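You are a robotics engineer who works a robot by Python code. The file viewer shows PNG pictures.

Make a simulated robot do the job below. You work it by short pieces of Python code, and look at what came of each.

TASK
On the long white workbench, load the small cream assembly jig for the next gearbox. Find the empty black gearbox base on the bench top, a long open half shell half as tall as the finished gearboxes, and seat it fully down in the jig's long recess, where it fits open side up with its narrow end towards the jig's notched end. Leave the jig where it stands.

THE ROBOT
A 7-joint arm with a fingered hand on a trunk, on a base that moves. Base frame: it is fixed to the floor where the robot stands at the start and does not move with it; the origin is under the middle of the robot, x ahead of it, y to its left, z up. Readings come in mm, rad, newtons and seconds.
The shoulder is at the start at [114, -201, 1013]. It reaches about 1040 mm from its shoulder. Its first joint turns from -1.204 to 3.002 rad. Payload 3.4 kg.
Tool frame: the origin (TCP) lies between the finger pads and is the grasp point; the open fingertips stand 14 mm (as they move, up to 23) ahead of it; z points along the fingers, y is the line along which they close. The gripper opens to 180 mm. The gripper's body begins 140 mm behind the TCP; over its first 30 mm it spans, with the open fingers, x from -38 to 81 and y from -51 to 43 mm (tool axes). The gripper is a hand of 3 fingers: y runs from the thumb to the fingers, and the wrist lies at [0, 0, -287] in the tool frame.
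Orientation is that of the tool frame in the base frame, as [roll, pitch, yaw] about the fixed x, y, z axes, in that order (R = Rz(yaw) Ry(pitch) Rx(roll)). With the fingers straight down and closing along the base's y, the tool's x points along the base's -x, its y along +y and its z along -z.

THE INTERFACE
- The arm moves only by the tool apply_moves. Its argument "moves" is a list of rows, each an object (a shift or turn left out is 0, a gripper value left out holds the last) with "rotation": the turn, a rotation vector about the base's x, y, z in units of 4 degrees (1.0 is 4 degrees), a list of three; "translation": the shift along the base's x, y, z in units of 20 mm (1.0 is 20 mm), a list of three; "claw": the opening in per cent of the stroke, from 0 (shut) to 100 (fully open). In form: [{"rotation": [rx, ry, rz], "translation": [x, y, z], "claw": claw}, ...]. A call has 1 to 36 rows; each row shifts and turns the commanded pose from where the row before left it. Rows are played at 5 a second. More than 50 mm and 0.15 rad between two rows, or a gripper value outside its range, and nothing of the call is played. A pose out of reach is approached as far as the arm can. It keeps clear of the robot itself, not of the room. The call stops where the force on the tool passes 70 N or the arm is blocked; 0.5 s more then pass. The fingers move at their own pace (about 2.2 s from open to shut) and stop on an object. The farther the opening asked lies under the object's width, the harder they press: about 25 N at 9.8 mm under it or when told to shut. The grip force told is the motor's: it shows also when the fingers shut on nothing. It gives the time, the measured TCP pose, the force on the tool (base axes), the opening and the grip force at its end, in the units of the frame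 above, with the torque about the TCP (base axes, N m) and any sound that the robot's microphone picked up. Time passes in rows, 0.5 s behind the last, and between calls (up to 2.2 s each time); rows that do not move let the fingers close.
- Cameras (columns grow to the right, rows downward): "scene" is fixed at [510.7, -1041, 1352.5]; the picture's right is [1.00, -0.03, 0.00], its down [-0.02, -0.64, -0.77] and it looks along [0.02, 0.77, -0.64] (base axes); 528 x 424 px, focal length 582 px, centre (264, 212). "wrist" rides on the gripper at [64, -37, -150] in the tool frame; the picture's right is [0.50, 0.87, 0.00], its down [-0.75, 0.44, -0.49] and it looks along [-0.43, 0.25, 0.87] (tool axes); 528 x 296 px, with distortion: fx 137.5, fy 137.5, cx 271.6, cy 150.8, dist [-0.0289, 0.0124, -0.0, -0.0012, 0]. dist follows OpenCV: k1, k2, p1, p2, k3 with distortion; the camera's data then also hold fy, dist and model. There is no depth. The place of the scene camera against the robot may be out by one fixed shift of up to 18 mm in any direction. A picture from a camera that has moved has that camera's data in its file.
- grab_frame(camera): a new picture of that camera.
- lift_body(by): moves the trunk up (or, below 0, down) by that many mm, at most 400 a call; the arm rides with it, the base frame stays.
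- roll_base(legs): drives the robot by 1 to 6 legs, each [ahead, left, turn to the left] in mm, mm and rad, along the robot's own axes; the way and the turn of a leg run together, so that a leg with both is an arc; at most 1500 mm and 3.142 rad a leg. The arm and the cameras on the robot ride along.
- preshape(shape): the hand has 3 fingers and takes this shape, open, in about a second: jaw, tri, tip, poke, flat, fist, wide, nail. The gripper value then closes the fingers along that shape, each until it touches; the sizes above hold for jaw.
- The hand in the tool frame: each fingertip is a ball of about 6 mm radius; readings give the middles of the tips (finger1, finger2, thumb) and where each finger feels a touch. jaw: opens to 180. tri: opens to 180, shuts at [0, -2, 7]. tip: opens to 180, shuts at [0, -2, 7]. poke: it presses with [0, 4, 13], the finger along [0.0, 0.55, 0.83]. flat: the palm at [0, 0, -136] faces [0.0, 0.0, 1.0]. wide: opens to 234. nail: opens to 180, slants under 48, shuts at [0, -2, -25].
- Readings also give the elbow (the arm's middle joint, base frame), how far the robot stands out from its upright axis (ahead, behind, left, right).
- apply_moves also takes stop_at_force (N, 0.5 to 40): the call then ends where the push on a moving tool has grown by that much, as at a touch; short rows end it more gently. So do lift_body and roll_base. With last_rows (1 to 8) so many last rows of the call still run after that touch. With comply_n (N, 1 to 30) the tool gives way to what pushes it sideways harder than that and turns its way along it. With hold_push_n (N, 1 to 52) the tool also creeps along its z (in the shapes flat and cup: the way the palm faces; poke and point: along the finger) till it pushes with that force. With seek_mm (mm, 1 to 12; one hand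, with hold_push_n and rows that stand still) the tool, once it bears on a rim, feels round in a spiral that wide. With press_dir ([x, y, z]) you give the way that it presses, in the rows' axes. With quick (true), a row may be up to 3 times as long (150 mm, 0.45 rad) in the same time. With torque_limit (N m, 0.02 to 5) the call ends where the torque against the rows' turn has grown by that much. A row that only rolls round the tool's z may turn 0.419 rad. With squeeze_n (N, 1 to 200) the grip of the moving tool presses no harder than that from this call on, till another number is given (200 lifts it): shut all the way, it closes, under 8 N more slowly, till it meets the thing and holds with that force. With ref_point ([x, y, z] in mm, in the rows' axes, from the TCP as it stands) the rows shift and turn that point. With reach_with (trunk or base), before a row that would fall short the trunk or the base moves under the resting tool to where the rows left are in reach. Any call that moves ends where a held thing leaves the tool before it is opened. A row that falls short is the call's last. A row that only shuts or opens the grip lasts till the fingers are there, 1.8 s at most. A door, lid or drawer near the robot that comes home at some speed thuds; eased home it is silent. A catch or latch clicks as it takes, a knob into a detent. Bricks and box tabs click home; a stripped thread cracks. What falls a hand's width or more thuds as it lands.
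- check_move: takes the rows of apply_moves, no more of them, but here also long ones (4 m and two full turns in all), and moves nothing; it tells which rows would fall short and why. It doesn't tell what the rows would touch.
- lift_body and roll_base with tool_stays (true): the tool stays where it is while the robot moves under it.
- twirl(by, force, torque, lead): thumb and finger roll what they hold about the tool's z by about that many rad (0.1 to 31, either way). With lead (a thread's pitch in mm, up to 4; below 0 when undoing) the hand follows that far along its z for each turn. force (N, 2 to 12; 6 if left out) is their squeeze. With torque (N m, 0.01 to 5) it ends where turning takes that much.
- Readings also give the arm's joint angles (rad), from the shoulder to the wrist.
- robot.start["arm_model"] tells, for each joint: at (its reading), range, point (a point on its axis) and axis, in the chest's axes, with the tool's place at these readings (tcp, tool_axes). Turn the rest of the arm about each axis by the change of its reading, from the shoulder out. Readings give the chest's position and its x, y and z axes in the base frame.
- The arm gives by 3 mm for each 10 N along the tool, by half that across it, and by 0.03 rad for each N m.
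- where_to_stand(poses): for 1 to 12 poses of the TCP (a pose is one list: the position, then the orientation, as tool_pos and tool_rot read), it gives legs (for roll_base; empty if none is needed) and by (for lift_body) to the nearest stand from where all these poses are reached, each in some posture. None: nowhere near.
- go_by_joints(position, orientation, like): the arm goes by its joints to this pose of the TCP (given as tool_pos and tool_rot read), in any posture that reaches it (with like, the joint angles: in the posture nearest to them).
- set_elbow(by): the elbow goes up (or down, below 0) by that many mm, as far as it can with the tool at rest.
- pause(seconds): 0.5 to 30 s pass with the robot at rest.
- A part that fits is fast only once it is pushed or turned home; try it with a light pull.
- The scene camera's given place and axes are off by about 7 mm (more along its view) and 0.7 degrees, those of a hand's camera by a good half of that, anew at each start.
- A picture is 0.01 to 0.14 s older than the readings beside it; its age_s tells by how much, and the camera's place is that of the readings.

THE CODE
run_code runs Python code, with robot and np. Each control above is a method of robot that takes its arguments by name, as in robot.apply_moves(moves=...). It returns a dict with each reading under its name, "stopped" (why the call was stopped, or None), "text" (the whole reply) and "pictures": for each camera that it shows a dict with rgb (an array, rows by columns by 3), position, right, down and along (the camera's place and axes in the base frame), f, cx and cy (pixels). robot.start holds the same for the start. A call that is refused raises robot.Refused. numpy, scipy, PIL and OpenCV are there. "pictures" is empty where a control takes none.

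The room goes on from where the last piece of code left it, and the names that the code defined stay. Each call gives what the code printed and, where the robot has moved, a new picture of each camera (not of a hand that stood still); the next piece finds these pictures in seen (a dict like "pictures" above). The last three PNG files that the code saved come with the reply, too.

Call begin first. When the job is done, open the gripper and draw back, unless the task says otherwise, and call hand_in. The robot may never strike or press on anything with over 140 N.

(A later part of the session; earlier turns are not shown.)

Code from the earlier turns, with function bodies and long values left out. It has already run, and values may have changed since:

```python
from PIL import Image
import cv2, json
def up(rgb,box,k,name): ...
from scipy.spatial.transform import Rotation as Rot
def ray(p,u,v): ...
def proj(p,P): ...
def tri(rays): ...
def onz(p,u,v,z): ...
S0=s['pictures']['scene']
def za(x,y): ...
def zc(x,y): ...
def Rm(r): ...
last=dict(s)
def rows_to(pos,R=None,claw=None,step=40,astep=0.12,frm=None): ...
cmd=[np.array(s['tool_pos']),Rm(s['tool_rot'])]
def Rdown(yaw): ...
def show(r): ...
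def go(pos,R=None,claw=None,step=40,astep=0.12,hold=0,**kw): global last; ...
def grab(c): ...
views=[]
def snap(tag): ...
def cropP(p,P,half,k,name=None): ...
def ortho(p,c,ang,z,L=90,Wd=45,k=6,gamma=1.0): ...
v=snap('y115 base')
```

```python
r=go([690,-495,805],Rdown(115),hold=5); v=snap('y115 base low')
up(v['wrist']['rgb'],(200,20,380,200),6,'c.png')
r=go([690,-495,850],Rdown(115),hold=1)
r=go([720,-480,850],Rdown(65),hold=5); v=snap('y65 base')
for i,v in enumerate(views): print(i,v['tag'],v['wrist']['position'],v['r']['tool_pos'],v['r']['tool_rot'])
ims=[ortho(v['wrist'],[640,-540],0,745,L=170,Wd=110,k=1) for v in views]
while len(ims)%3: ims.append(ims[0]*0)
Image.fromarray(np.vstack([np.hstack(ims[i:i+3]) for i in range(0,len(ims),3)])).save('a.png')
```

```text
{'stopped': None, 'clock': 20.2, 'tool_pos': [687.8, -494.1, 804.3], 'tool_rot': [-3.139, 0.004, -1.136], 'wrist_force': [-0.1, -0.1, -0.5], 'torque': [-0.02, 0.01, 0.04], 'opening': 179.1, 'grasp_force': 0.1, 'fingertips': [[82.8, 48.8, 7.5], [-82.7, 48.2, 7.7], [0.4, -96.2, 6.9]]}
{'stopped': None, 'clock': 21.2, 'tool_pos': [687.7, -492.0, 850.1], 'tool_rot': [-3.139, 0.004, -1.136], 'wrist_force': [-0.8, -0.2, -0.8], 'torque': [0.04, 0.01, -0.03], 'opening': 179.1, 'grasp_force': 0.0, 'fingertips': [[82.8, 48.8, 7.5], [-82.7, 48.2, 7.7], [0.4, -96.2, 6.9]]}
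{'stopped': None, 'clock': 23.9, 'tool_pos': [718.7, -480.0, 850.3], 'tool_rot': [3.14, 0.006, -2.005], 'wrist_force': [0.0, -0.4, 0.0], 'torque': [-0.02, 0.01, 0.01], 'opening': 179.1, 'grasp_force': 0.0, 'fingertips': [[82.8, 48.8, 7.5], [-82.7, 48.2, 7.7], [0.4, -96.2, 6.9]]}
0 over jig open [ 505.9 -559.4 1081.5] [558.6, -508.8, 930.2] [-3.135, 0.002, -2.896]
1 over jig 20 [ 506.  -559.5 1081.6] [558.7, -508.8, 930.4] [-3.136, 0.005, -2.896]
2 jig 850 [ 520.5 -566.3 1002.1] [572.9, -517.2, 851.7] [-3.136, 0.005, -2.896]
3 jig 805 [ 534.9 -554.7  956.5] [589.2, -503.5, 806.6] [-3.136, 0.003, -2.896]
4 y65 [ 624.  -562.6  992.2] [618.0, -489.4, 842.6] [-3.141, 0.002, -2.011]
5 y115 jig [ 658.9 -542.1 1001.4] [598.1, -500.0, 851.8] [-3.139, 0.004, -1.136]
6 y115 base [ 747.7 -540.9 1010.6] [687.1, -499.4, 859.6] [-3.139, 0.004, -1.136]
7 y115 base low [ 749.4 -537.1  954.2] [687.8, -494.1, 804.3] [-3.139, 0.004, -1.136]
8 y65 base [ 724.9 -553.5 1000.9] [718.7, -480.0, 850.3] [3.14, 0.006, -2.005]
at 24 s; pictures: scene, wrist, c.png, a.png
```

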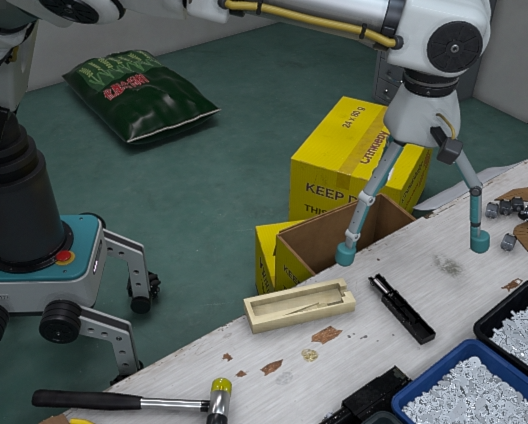

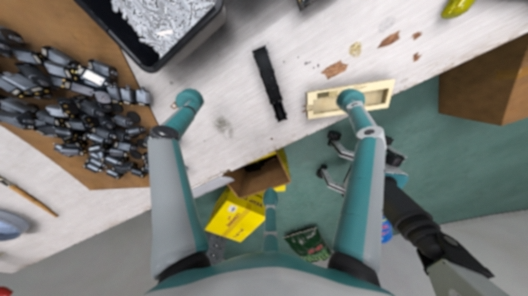

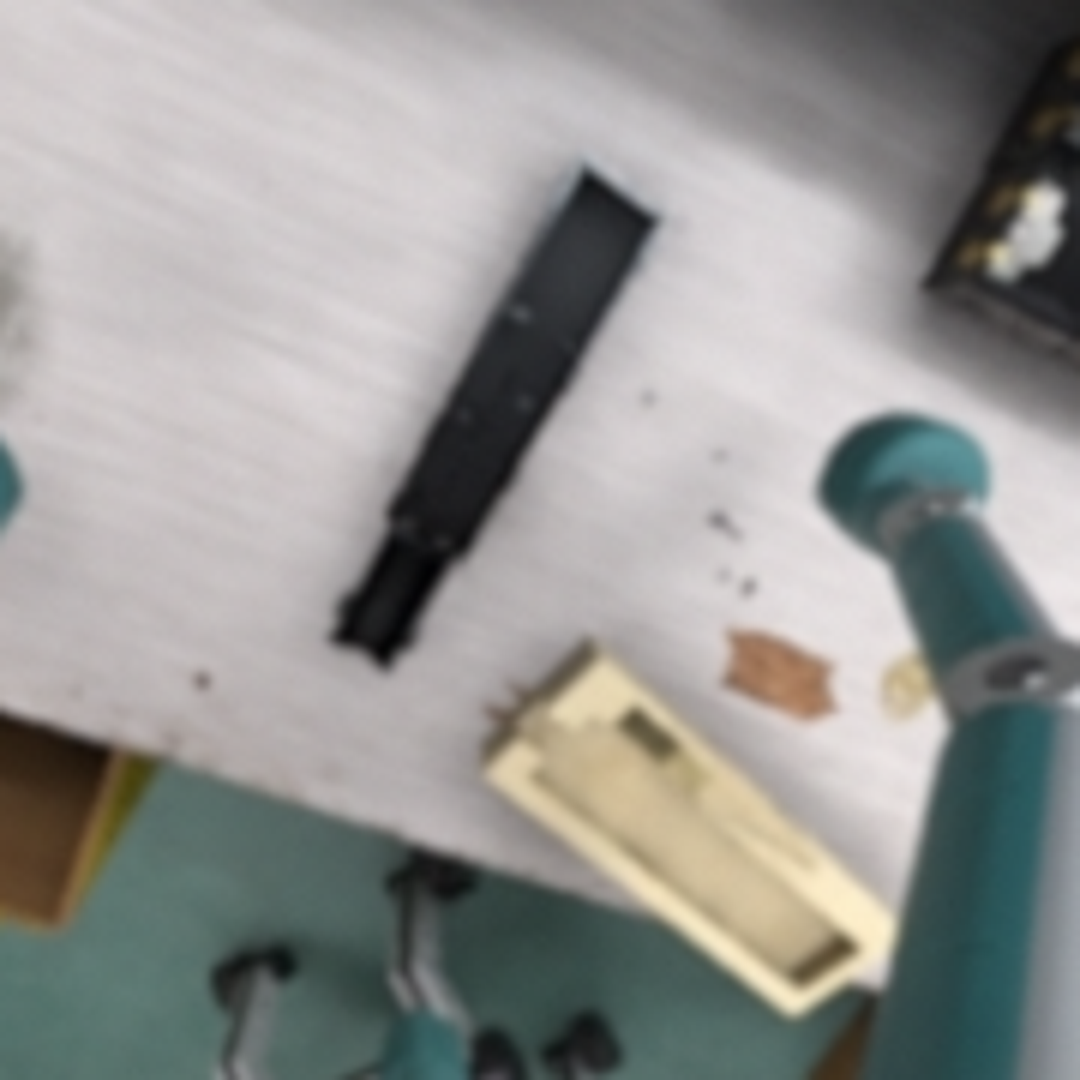

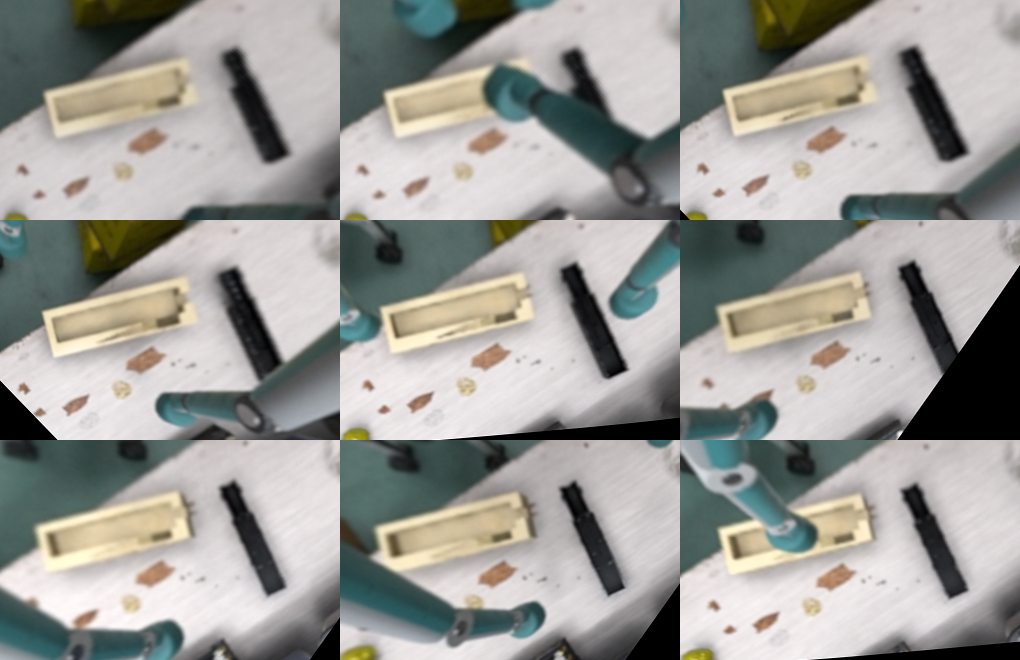

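```python
from scipy.optimize import least_squares
from scipy import ndimage as ndi
feats={'brownL':(618,-570,24),'yellow':(594,-599,13),'brown2':(548,-614,19),'s1':(495,-598,9),'s2':(511,-623,8),'dot':(712,-434,6),'dk1':(657,-572,5.5),'dk2':(643,-566,4.5),'dk3':(688,-574,4)}
im=ortho(views[4]['wrist'],[640,-540],0,745,L=170,Wd=120,k=3)
im2=ortho(views[7]['wrist'],[640,-540],0,745,L=170,Wd=120,k=3)
for I in(im,im2):
  for n,(x,y,rr) in feats.items():
    cv2.circle(I,(int((x-640+170)*3),int((120-(y+540))*3)),int(rr*3),(255,0,0),1)
Image.fromarray(np.vstack([im,im2])).save('a.png')
Image.fromarray(ortho(S0,[640,-540],0,750,L=170,Wd=120,k=3)).save('b.png')
```

```text
at 24 s; pictures: a.png, b.png
```

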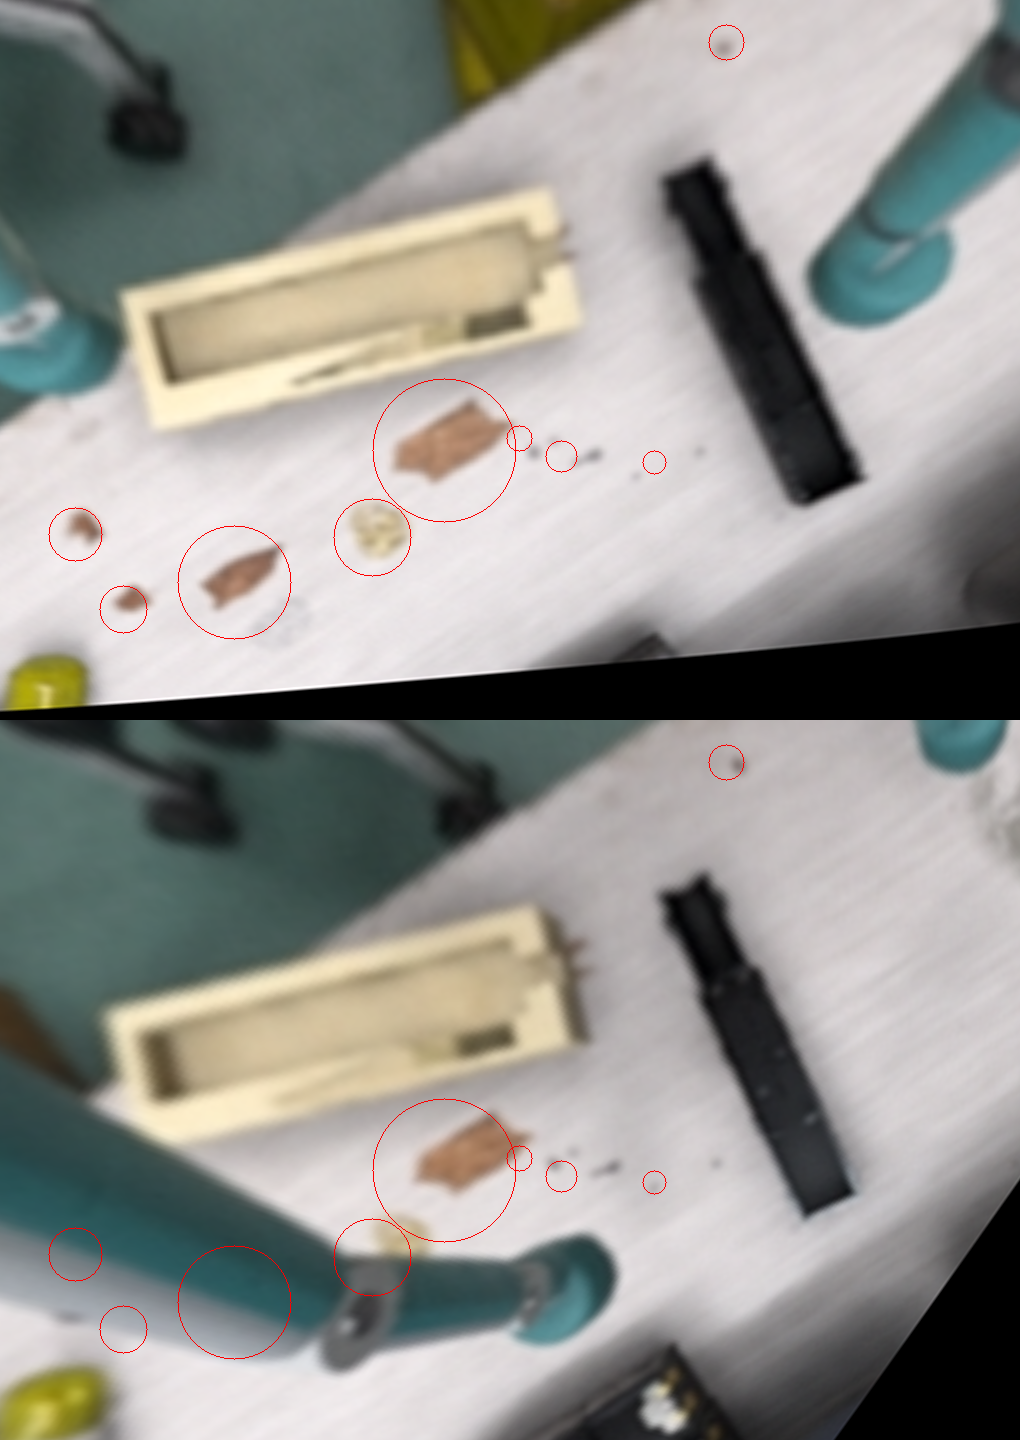

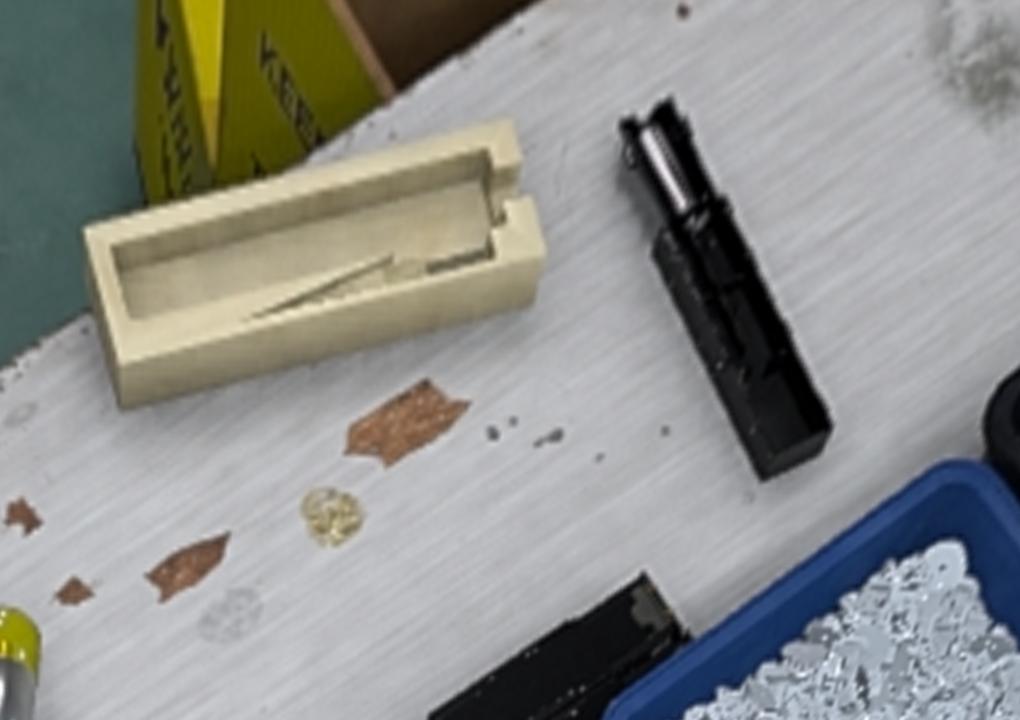

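```python
# features in the scene ortho (z=750) pixel coordinates, k=3
fs={'brownL':(407,423,24,18),'yellow':(332,516,13,13),'brown2':(189,566,17,15),'s1':(23,515,9,9),'s2':(73,591,9,8),'dot':(683,11,7,7),'dots':(525,433,15,8),'dk3':(664,431,6,6)}
def gray(im): return im[...,2].astype(np.float32)
obs=[]
k=4
for n,(px,py,hw,hh) in fs.items():
    c=np.array([640-170+(px+.5)/3,-540+120-(py+.5)/3])
    T=cv2.GaussianBlur(gray(ortho(S0,c,0,750,L=hw+6,Wd=hh+6,k=k)),(0,0),1.2*k)[6*k:-6*k,6*k:-6*k]
    obs.append((n,-1,proj(S0,[c[0],c[1],750])[0],1))
    out=[]
    for i,v in enumerate(views):
        c2=c+np.array([15,-4]);m=10
        I=gray(ortho(v['wrist'],c2,0,735,L=hw+m,Wd=hh+m,k=k))
        M=cv2.matchTemplate(I,T,cv2.TM_CCOEFF_NORMED);_,mx,_,loc=cv2.minMaxLoc(M)
        x,y=loc
        if mx>0.8 and 0<x<M.shape[1]-1 and 0<y<M.shape[0]-1:
            dx=.5*(M[y,x-1]-M[y,x+1])/(M[y,x-1]-2*M[y,x]+M[y,x+1]);dy=.5*(M[y-1,x]-M[y+1,x])/(M[y-1,x]-2*M[y,x]+M[y+1,x])
            P=[c2[0]+(x+dx)/k-m,c2[1]-((y+dy)/k-m),735]
            obs.append((n,i,proj(v['wrist'],P)[0],mx)); out.append((i,round(mx,2),round(P[0],1),round(P[1],1)))
    print(n,c.round(1),out)
```

```text
brownL [ 605.8 -561.2] [(0, 0.98, np.float64(621.5), np.float64(-572.1)), (1, 0.98, np.float64(621.5), np.float64(-572.1)), (2, 0.99, np.float64(620.0), np.float64(-570.6)), (3, 0.99, np.float64(619.6), np.float64(-571.6)), (4, 1.0, np.float64(620.8), np.float64(-567.6)), (5, 1.0, np.float64(619.1), np.float64(-566.0)), (6, 0.99, np.float64(621.0), np.float64(-565.3)), (7, 0.99, np.float64(622.3), np.float64(-565.8)), (8, 1.0, np.float64(622.5), np.float64(-568.1))]
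yellow [ 580.8 -592.2] [(0, 0.98, np.float64(596.1), np.float64(-602.9)), (1, 0.98, np.float64(595.9), np.float64(-603.0)), (2, 0.99, np.float64(594.9), np.float64(-601.0)), (3, 0.99, np.float64(594.7), np.float64(-601.8)), (4, 1.0, np.float64(595.5), np.float64(-598.1)), (5, 0.99, np.float64(593.7), np.float64(-596.5)), (6, 0.98, np.float64(595.8), np.float64(-595.8)), (8, 0.99, np.float64(597.2), np.float64(-598.6))]
brown2 [ 533.2 -608.8] [(0, 0.99, np.float64(547.9), np.float64(-618.9)), (1, 0.99, np.float64(547.7), np.float64(-619.1)), (2, 1.0, np.float64(547.2), np.float64(-617.2)), (3, 1.0, np.float64(546.9), np.float64(-617.8)), (4, 1.0, np.float64(547.9), np.float64(-614.1)), (8, 1.0, np.float64(549.9), np.float64(-614.6))]
s1 [ 477.8 -591.8] [(0, 0.99, np.float64(492.7), np.float64(-601.1)), (1, 0.99, np.float64(492.8), np.float64(-601.2)), (2, 1.0, np.float64(492.2), np.float64(-599.7)), (3, 1.0, np.float64(492.4), np.float64(-600.2)), (4, 1.0, np.float64(493.6), np.float64(-596.7)), (5, 0.98, np.float64(491.8), np.float64(-595.2)), (8, 0.99, np.float64(495.8), np.float64(-597.3))]
s2 [ 494.5 -617.2] [(0, 0.99, np.float64(509.1), np.float64(-626.7)), (1, 0.99, np.float64(509.1), np.float64(-626.7)), (2, 1.0, np.float64(508.5), np.float64(-625.0)), (4, 1.0, np.float64(509.7), np.float64(-621.9)), (8, 1.0, np.float64(511.7), np.float64(-622.4))]
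dot [ 697.8 -423.8] [(0, 0.86, np.float64(716.0), np.float64(-435.4)), (1, 0.85, np.float64(715.9), np.float64(-435.5)), (2, 0.88, np.float64(714.0), np.float64(-434.6)), (3, 0.93, np.float64(713.2), np.float64(-435.9)), (4, 0.95, np.float64(714.7), np.float64(-431.4)), (5, 0.99, np.float64(713.0), np.float64(-429.6)), (6, 0.97, np.float64(714.3), np.float64(-429.3)), (7, 0.99, np.float64(714.8), np.float64(-430.4)), (8, 0.96, np.float64(715.9), np.float64(-432.5))]
dots [ 645.2 -564.5] [(0, 0.85, np.float64(660.9), np.float64(-576.0)), (1, 0.86, np.float64(660.9), np.float64(-576.1)), (2, 0.94, np.float64(659.8), np.float64(-574.4)), (3, 0.98, np.float64(659.1), np.float64(-575.2)), (4, 0.99, np.float64(659.9), np.float64(-571.2)), (5, 0.98, np.float64(658.1), np.float64(-569.8)), (6, 0.93, np.float64(660.0), np.float64(-569.1)), (7, 0.89, np.float64(661.0), np.float64(-569.5)), (8, 0.99, np.float64(661.4), np.float64(-571.9))]
dk3 [ 691.5 -563.8] [(2, 0.84, np.float64(706.8), np.float64(-574.2)), (3, 0.92, np.float64(705.5), np.float64(-575.5)), (4, 0.99, np.float64(706.3), np.float64(-571.1)), (5, 0.98, np.float64(704.4), np.float64(-569.6)), (6, 0.97, np.float64(706.0), np.float64(-568.9)), (7, 0.98, np.float64(706.6), np.float64(-569.4)), (8, 0.98, np.float64(707.5), np.float64(-571.8))]
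at 24 s; pictures: none, as the robot has not moved
```

```python
names=list(fs)
def adj(p,t,w,local=True,t2=None,w2=None):
    Rc=np.stack([p['right'],p['down'],p['along']],1); U,_,Vt=np.linalg.svd(Rc); Rc=U@Vt
    q=dict(p); pos=np.array(p['position'],float)+(Rc@t if local else t)
    Rn=Rc@Rot.from_rotvec(w).as_matrix()
    if t2 is not None: pos=pos+t2; Rn=Rot.from_rotvec(w2).as_matrix()@Rn
    q['position']=pos;q['right'],q['down'],q['along']=Rn.T
    return q
nv=len(views)
def unpack(x):
    return x[0:3],x[3:6],x[6:9],x[9:12],x[12],x[13:13+2*len(names)].reshape(-1,2),x[13+2*len(names):].reshape(-1,6)
def res(x):
    t,w,ts,ws,z,F,E=unpack(x);out=[]
    cams=[adj(views[i]['wrist'],t,w,True,E[i,:3],E[i,3:]) for i in range(nv)]+[adj(S0,ts,ws,False)]
    for n,i,uv,q in obs:
        f=F[names.index(n)]
        out+=list((proj(cams[i],[f[0],f[1],z])[0]-uv)/0.15)
    out+=list(t/3)+list(w/0.006)+list(ts/12)+list(ws/0.012)+list(E[:,:3].ravel()/0.5)+list(E[:,3:].ravel()/0.0015)
    return np.array(out)
x0=np.r_[np.zeros(12),735,np.array([onz(S0,*[o for o in obs if o[0]==n][0][2],735)[:2] for n in names]).ravel(),np.zeros(6*nv)]
sol=least_squares(res,x0,x_scale='jac',loss='soft_l1')
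t,w,ts,ws,zb,F,E=unpack(sol.x)
cov=np.linalg.inv(sol.jac.T@sol.jac);sd=np.sqrt(np.diag(cov))
np.set_printoptions(suppress=True,precision=3,linewidth=150)
print(t,w,ts,ws,zb,'\n',sd[:17]);print(F);print(E);print(np.sqrt(np.mean(sol.fun[:2*len(obs)]**2))*.15)
CW=[adj(views[i]['wrist'],t,w,True,E[i,:3],E[i,3:]) for i in range(nv)];CS=adj(S0,ts,ws,False)
```

```text
[ 0.903 -1.071 -1.386] [0.001 0.009 0.001] [  2.771 -13.622 -11.626] [-0.     0.012  0.004] 731.1045082722293 
 [0.778 1.804 2.956 0.002 0.003 0.004 3.573 3.087 4.066 0.003 0.004 0.003 3.568 0.573 0.561 0.682 0.665]
[[ 618.252 -570.224]
 [ 592.6   -601.342]
 [ 544.116 -617.85 ]
 [ 488.361 -600.265]
 [ 504.917 -625.973]
 [ 713.152 -431.793]
 [ 658.085 -573.915]
 [ 705.077 -573.62 ]]
[[-0.157  0.092 -0.094  0.     0.001  0.001]
 [-0.132  0.14  -0.068  0.     0.001  0.001]
 [ 0.033 -0.634 -0.012 -0.001  0.    -0.   ]
 [-0.036  0.339  0.311  0.001  0.     0.001]
 [ 0.218 -0.285 -0.073 -0.    -0.001 -0.001]
 [ 0.076  0.025 -0.203 -0.    -0.    -0.   ]
 [ 0.004 -0.161  0.027 -0.    -0.    -0.   ]
 [-0.338 -0.008  0.301 -0.     0.001 -0.   ]
 [ 0.332  0.35  -0.105  0.001 -0.001 -0.   ]]
0.047473254176358816
at 24 s; pictures: none, as the robot has not moved
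```

```python
def grid(im,L,Wd,k,st=10):
    im=im.copy()
    for x in range(-(L//st)*st,L+1,st):
        X=int((x+L)*k); cv2.line(im,(X,0),(X,8),(255,0,0),1); cv2.putText(im,str(x),(X-10,20),0,0.35,(255,0,0),1)
    for y in range(-(Wd//st)*st,Wd+1,st):
        Y=int((Wd-y)*k); cv2.line(im,(0,Y),(8,Y),(255,0,0),1); cv2.putText(im,str(y),(10,Y+4),0,0.35,(255,0,0),1)
    return im
Image.fromarray(np.vstack([grid(ortho(p,[584,-524],14.4,751,L=85,Wd=30,k=6),85,30,6) for p in (CS,CW[3],CW[4],CW[7])])).save('a.png')
Image.fromarray(np.vstack([grid(ortho(p,[721,-531],115,743,L=75,Wd=25,k=7,gamma=0.55),75,25,7) for p in (CS,CW[4],CW[7],CW[8])])).save('b.png')
```

```text
at 24 s; pictures: a.png, b.png
```

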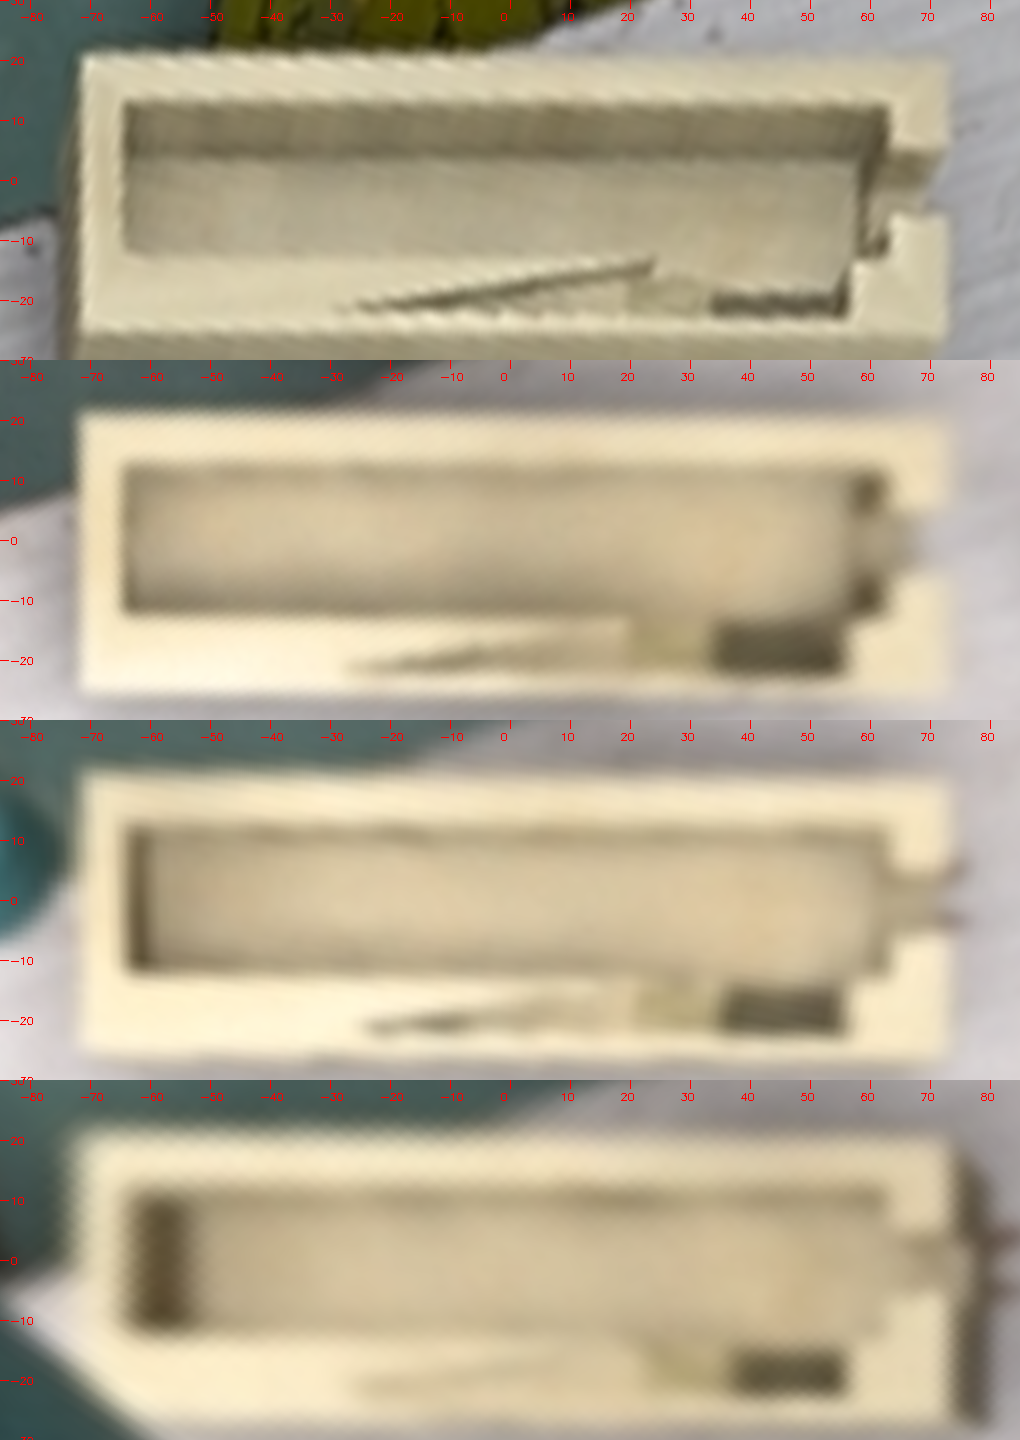

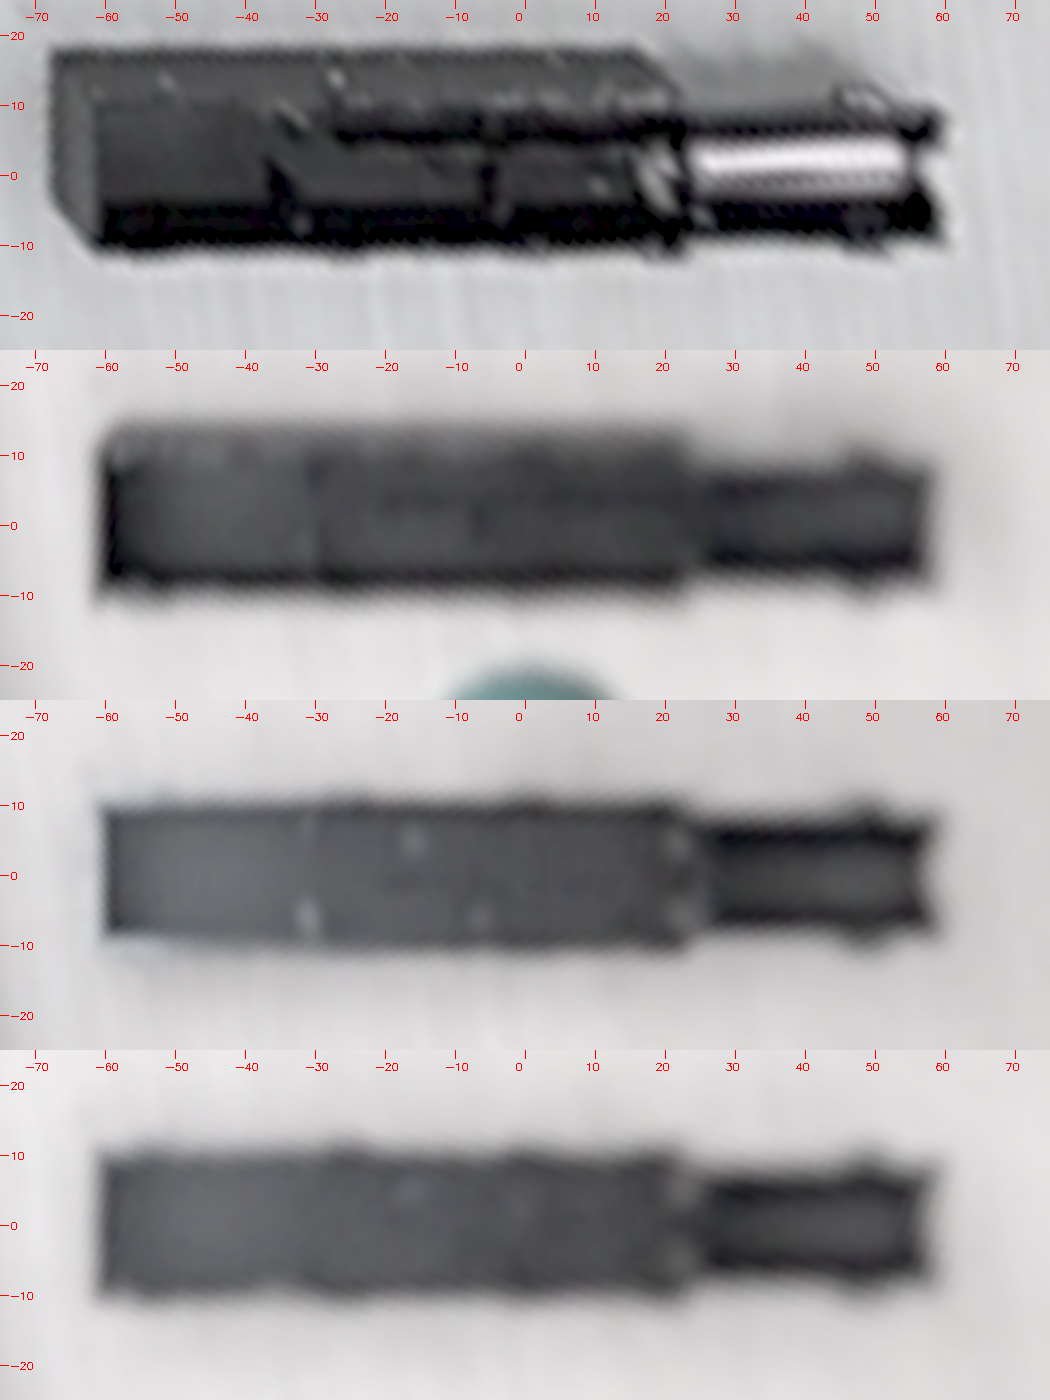

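```python
r=go([785,-470,830],Rdown(115),claw=22,hold=6)
r=go([785,-470,765],Rdown(115),hold=3,step=20)
v=snap('pre-touch')
r=go([785,-470,735],step=1.5,stop_at_force=2.0)
print(r['text'])
r=robot.pause(seconds=0.6);show(r);last=r
v=snap('touch')
up(v['scene']['rgb'],(370,190,500,320),7,'a.png')
up(v['wrist']['rgb'],(210,90,340,200),7,'c.png')
```

```text
{'stopped': None, 'clock': 27.2, 'tool_pos': [784.1, -469.1, 831.3], 'tool_rot': [-3.138, 0.011, -1.136], 'wrist_force': [-0.6, 0.3, -0.6], 'torque': [0.02, 0.03, -0.03], 'opening': 39.2, 'grasp_force': 0.1, 'fingertips': [[22.5, 13.5, 6.9], [-23.4, 13.5, 6.2], [-0.1, -25.7, 7.4]]}
{'stopped': None, 'clock': 28.7, 'tool_pos': [782.1, -468.6, 765.9], 'tool_rot': [-3.138, 0.011, -1.136], 'wrist_force': [0.1, -0.8, -0.4], 'torque': [-0.01, 0.03, 0.03], 'opening': 39.2, 'grasp_force': 0.1, 'fingertips': [[22.5, 13.5, 6.9], [-23.4, 13.5, 6.2], [-0.1, -25.7, 7.4]]}
{'stopped': "stopped in row 11: the force on the tool changed by as much as was asked; the commanded pose now lies on the row's line, as far along as the tool got", 'clock': 31.3, 'tool_pos': [784.1, -468.4, 755.1], 'tool_rot': [-3.138, 0.009, -1.136], 'wrist_force': [0.0, 0.4, 0.8], 'torque': [-0.02, 0.02, -0.01], 'opening': 39.5, 'grasp_force': 0.1, 'fingertips': [[21.1, 12.6, 6.6], [-23.4, 13.5, 6.2], [-0.1, -25.7, 7.4]]}
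['touch: [[23.2, 12.4, 14.9], -, -]', "stopped in row 11: the force on the tool changed by as much as was asked; the commanded pose now lies on the row's line, as far along as the tool got"]
clock: 31.3
tool_pos: [784.1, -468.4, 755.1]
tool_rot: [-3.138, 0.009, -1.136]
wrist_force: [0.0, 0.4, 0.8]
torque: [-0.02, 0.02, -0.01]
opening: 39.5
grasp_force: 0.1
shape: jaw
fingertips: [[21.1, 12.6, 6.6], [-23.4, 13.5, 6.2], [-0.1, -25.7, 7.4]]
touch: [[23.2, 12.4, 14.9], -, -]
joint angles: [-0.906, 2.522, 0.468, 0.599, -0.654, 1.37, -0.717]
elbow: [424.8, -410.2, 1093.6]
joints allow a turn about the tool's z of: [3.665, -2.269]
trunk travel left (down, up): [-125.0, 417.0]
robot x, y, heading: [-0.4, -1.9, -0.001]
stands out: [868.0, 289.0, 269.0, 583.0]
chest position: [100.4, -6.3, 1017.5]
chest axes: [[0.9467, 0.0017, -0.322], [0.0, 1.0, 0.0051], [0.322, -0.0048, 0.9467]]
stopped in row 11: the force on the tool changed by as much as was asked; the commanded pose now lies on the row's line, as far along as the tool got
{'stopped': None, 'clock': 31.9, 'tool_pos': [785.0, -468.5, 754.7], 'tool_rot': [-3.138, 0.009, -1.136], 'wrist_force': [0.1, -0.9, 1.6], 'torque': [-0.02, -0.01, -0.01], 'opening': 39.1, 'grasp_force': 0.1, 'fingertips': [[22.9, 14.1, 8.1], [-23.4, 13.5, 6.2], [-0.1, -25.7, 7.4]]}
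['touch: [[24.2, 13.6, 15.1], -, -]']
at 32 s; pictures: scene, wrist, a.png, c.png
```

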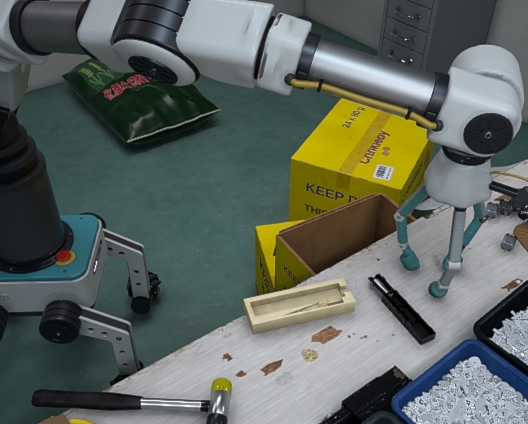

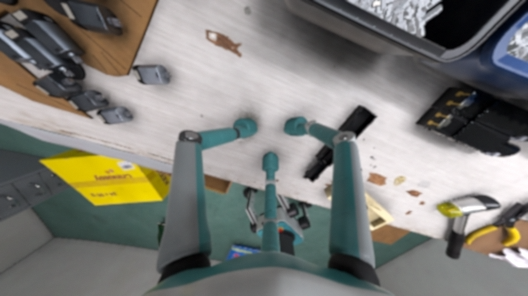

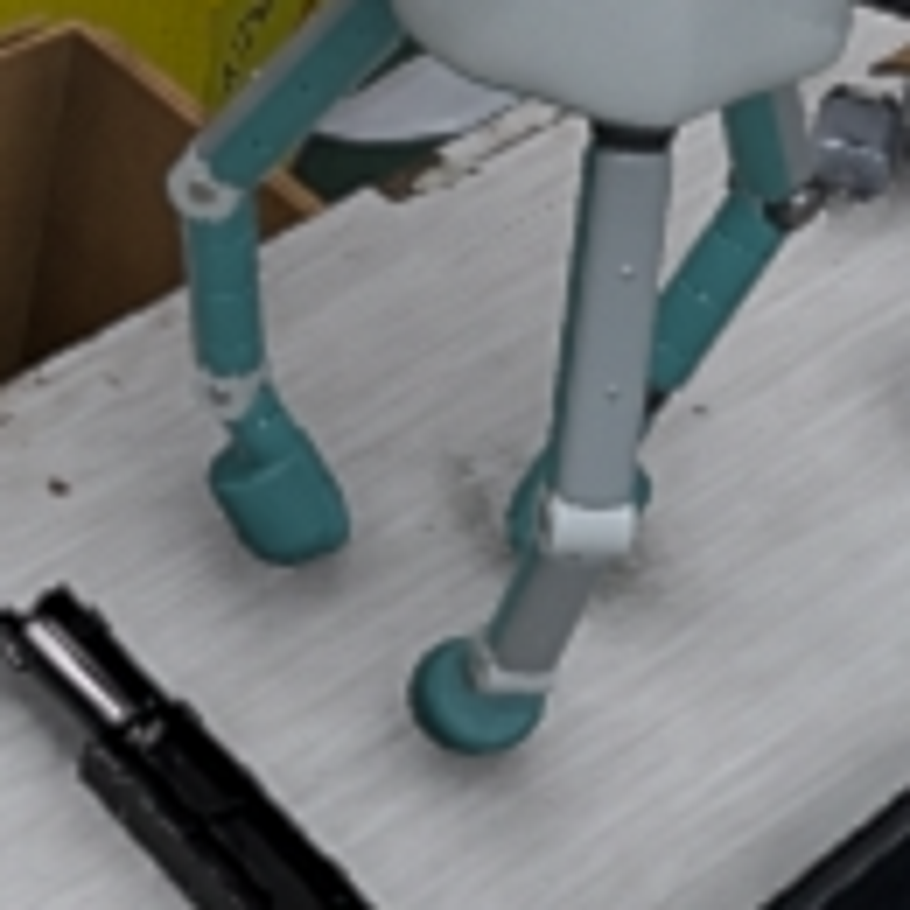

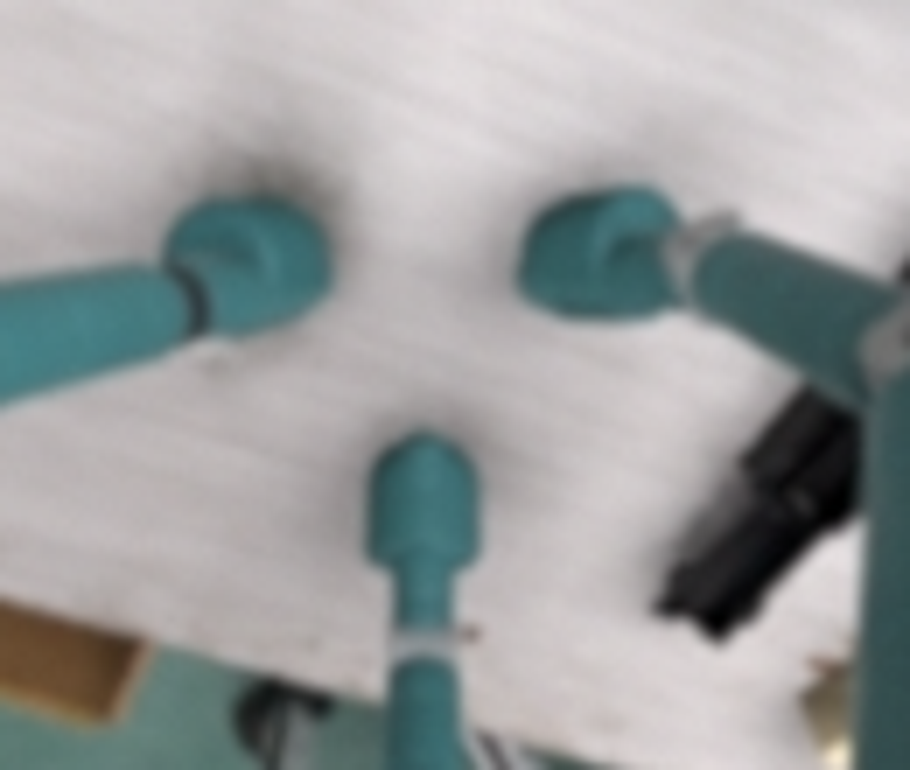

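```python
cmd[0]=np.array([785,-470,755.]);cmd[1]=Rdown(115)
for dz in (1,1,1):
    r=go(cmd[0]-[0,0,dz],hold=3); print(r.get('mean force'),r.get('touch'))
    if r['wrist_force'][2]>6: break
r=go(cmd[0]+[0,0,30],hold=3,step=10)
v=snap('post-touch')
```

```text
{'stopped': None, 'clock': 33.1, 'tool_pos': [784.9, -468.5, 754.4], 'tool_rot': [3.141, 0.008, -1.138], 'wrist_force': [0.9, 0.1, 1.4], 'torque': [-0.04, -0.02, 0.0], 'opening': 39.9, 'grasp_force': 0.1, 'fingertips': [[22.1, 13.1, 7.3], [-23.4, 13.5, 6.2], [-0.1, -25.7, 7.4]]}
['touch: [[23.7, 12.6, 15.2], -, -]']
[-0.3, 0.17, 1.55] [[23.7, 12.6, 15.2], None, None]
{'stopped': None, 'clock': 34.0, 'tool_pos': [782.9, -469.3, 754.1], 'tool_rot': [3.141, 0.007, -1.138], 'wrist_force': [-0.3, -0.6, 2.8], 'torque': [-0.03, 0.02, -0.01], 'opening': 39.8, 'grasp_force': 0.1, 'fingertips': [[22.1, 13.1, 7.3], [-23.4, 13.5, 6.2], [-0.1, -25.7, 7.4]]}
['touch: [[22.7, 13.2, 14.0], [-22.2, 14.9, 15.4], -]']
[-0.21, -0.6, 3.19] [[22.7, 13.2, 14.0], [-22.2, 14.9, 15.4], None]
{'stopped': None, 'clock': 34.9, 'tool_pos': [783.3, -469.6, 754.3], 'tool_rot': [-3.139, 0.007, -1.139], 'wrist_force': [0.0, -0.2, 5.2], 'torque': [-0.14, 0.0, 0.01], 'opening': 39.4, 'grasp_force': 0.0, 'fingertips': [[22.2, 12.9, 7.6], [-23.4, 13.5, 6.2], [-0.1, -25.7, 7.4]]}
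['touch: [[23.3, 12.9, 14.2], -, -]']
[-0.17, -0.53, 5.24] [[23.3, 12.9, 14.2], None, None]
{'stopped': None, 'clock': 36.2, 'tool_pos': [782.8, -469.8, 780.6], 'tool_rot': [-3.135, 0.006, -1.135], 'wrist_force': [-1.5, 0.8, 0.2], 'torque': [0.0, 0.0, 0.01], 'opening': 40.2, 'grasp_force': 0.1, 'fingertips': [[22.1, 13.4, 6.7], [-23.4, 13.5, 6.2], [-0.1, -25.7, 7.4]]}
at 36 s; pictures: scene, wrist
```

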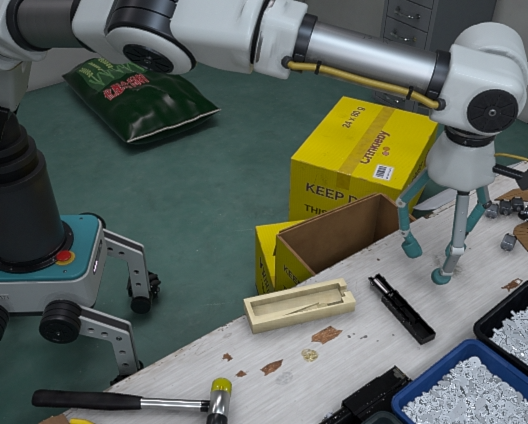

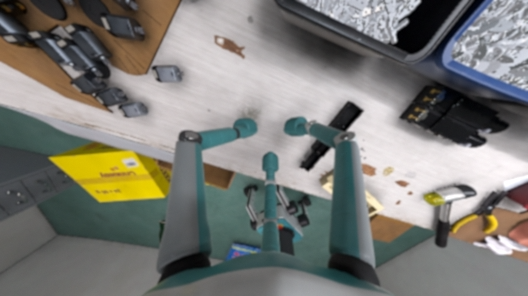

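```python
def match_view(i,cam,zz,Fp,m=8):
    got=[]
    for j,n in enumerate(names):
        px,py,hw,hh=fs[n]; c2=Fp[j]
        T=cv2.GaussianBlur(gray(ortho(CS,c2,0,zz,L=hw+6,Wd=hh+6,k=k)),(0,0),1.2*k)[6*k:-6*k,6*k:-6*k]
        I=gray(ortho(cam,c2,0,zz,L=hw+m,Wd=hh+m,k=k))
        M=cv2.matchTemplate(I,T,cv2.TM_CCOEFF_NORMED);_,mx,_,(x,y)=cv2.minMaxLoc(M)
        if mx>0.9 and 0<x<M.shape[1]-1 and 0<y<M.shape[0]-1:
            dx=.5*(M[y,x-1]-M[y,x+1])/(M[y,x-1]-2*M[y,x]+M[y,x+1]);dy=.5*(M[y-1,x]-M[y+1,x])/(M[y-1,x]-2*M[y,x]+M[y+1,x])
            P=[c2[0]+(x+dx)/k-m,c2[1]-((y+dy)/k-m),zz]
            got.append((n,i,proj(cam,P)[0],mx))
    return got
k=4
for i in range(nv,len(views)):
    g=match_view(i,adj(views[i]['wrist'],t,w),zb,F);print(i,[(a[0],round(a[3],2)) for a in g]);obs+=g
x0=np.r_[sol.x,np.zeros(6*(len(views)-nv))];nv=len(views)
def res2(x): return np.r_[res(x),(x[12]-740)/0.4]
solf=least_squares(res,x0,x_scale='jac',loss='soft_l1');print('free',solf.x[:13],solf.cost)
sol=least_squares(res2,x0,x_scale='jac',loss='soft_l1')
t,w,ts,ws,zb,F,E=unpack(sol.x)
sd=np.sqrt(np.diag(np.linalg.inv(sol.jac.T@sol.jac)))
print(t,w,ts,ws,zb,sol.cost,'\n',sd[:17]);print(F);print(E);print(np.sqrt(np.mean(sol.fun[:2*len(obs)]**2))*.15)
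CW=[adj(views[i]['wrist'],t,w,True,E[i,:3],E[i,3:]) for i in range(nv)];CS=adj(S0,ts,ws,False)
def tips(r): return np.array(r['tool_pos'])+np.array(r['fingertips'])@Rm(r['tool_rot']).T
def overlay(cam,rgb,Ps,box,k,rad=6):
    im=np.array(Image.fromarray(rgb).crop(box).resize(((box[2]-box[0])*k,(box[3]-box[1])*k),Image.BICUBIC))
    for P in Ps:
        uv=(proj(cam,P)[0]+.5-box[:2])*k; d=(P-cam['position'])@cam['along']
        cv2.circle(im,tuple(int(a) for a in uv),int(rad*cam['f']/d*k),(255,0,0),1)
    return im
v=views[10]
Image.fromarray(overlay(CS,v['scene']['rgb'],tips(v['r']),(380,220,480,310),8)).save('a.png')
Image.fromarray(overlay(CW[10],v['wrist']['rgb'],tips(v['r']),(220,100,330,190),8)).save('b.png')
v=views[1]
Image.fromarray(overlay(CS,v['scene']['rgb'],tips(v['r']),(220,140,330,240),8)).save('c.png')
```

```text
9 [('brownL', 0.98), ('yellow', 0.98), ('brown2', 0.98), ('s1', 0.96), ('s2', 0.98), ('dots', 0.96), ('dk3', 0.96)]
10 [('brownL', 0.99), ('yellow', 0.98), ('brown2', 0.99), ('s1', 0.96), ('s2', 0.98), ('dots', 0.96), ('dk3', 0.94)]
11 [('yellow', 0.98), ('brown2', 0.98), ('s1', 0.95), ('s2', 0.98)]
free [  0.969  -0.916  -1.284   0.001   0.009   0.      3.209 -12.754 -12.257  -0.      0.011   0.003 731.546] 16.462921375612567
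[ 0.938  3.202 -8.437] [0.001 0.009 0.001] [  3.197 -12.519  -4.265] [-0.     0.012  0.003] 739.9418252352366 18.38660604528509 
 [0.692 0.484 0.967 0.001 0.002 0.003 3.185 2.564 2.478 0.003 0.004 0.003 0.406 0.528 0.502 0.613 0.578]
[[ 618.302 -569.994]
 [ 592.714 -601.052]
 [ 544.345 -617.597]
 [ 488.717 -600.104]
 [ 505.241 -625.748]
 [ 712.897 -431.77 ]
 [ 658.055 -573.633]
 [ 704.933 -573.34 ]]
[[-0.131  0.094 -0.156  0.     0.001  0.001]
 [-0.108  0.142 -0.129  0.     0.001  0.001]
 [ 0.052 -0.647 -0.009 -0.001  0.     0.   ]
 [-0.037  0.301  0.387  0.001  0.     0.001]
 [ 0.214 -0.288 -0.013 -0.001 -0.001 -0.001]
 [ 0.128  0.039 -0.174 -0.    -0.    -0.   ]
 [-0.048 -0.123  0.044 -0.     0.    -0.   ]
 [-0.392  0.043  0.394  0.     0.001 -0.   ]
 [ 0.235  0.391 -0.057  0.001 -0.001 -0.   ]
 [-0.253 -0.081  0.49  -0.     0.001 -0.001]
 [ 0.108  0.201 -0.292  0.001 -0.001 -0.001]
 [ 0.162 -0.223 -0.15  -0.    -0.001  0.001]]
0.04739393367460373
at 36 s; pictures: a.png, b.png, c.png
```

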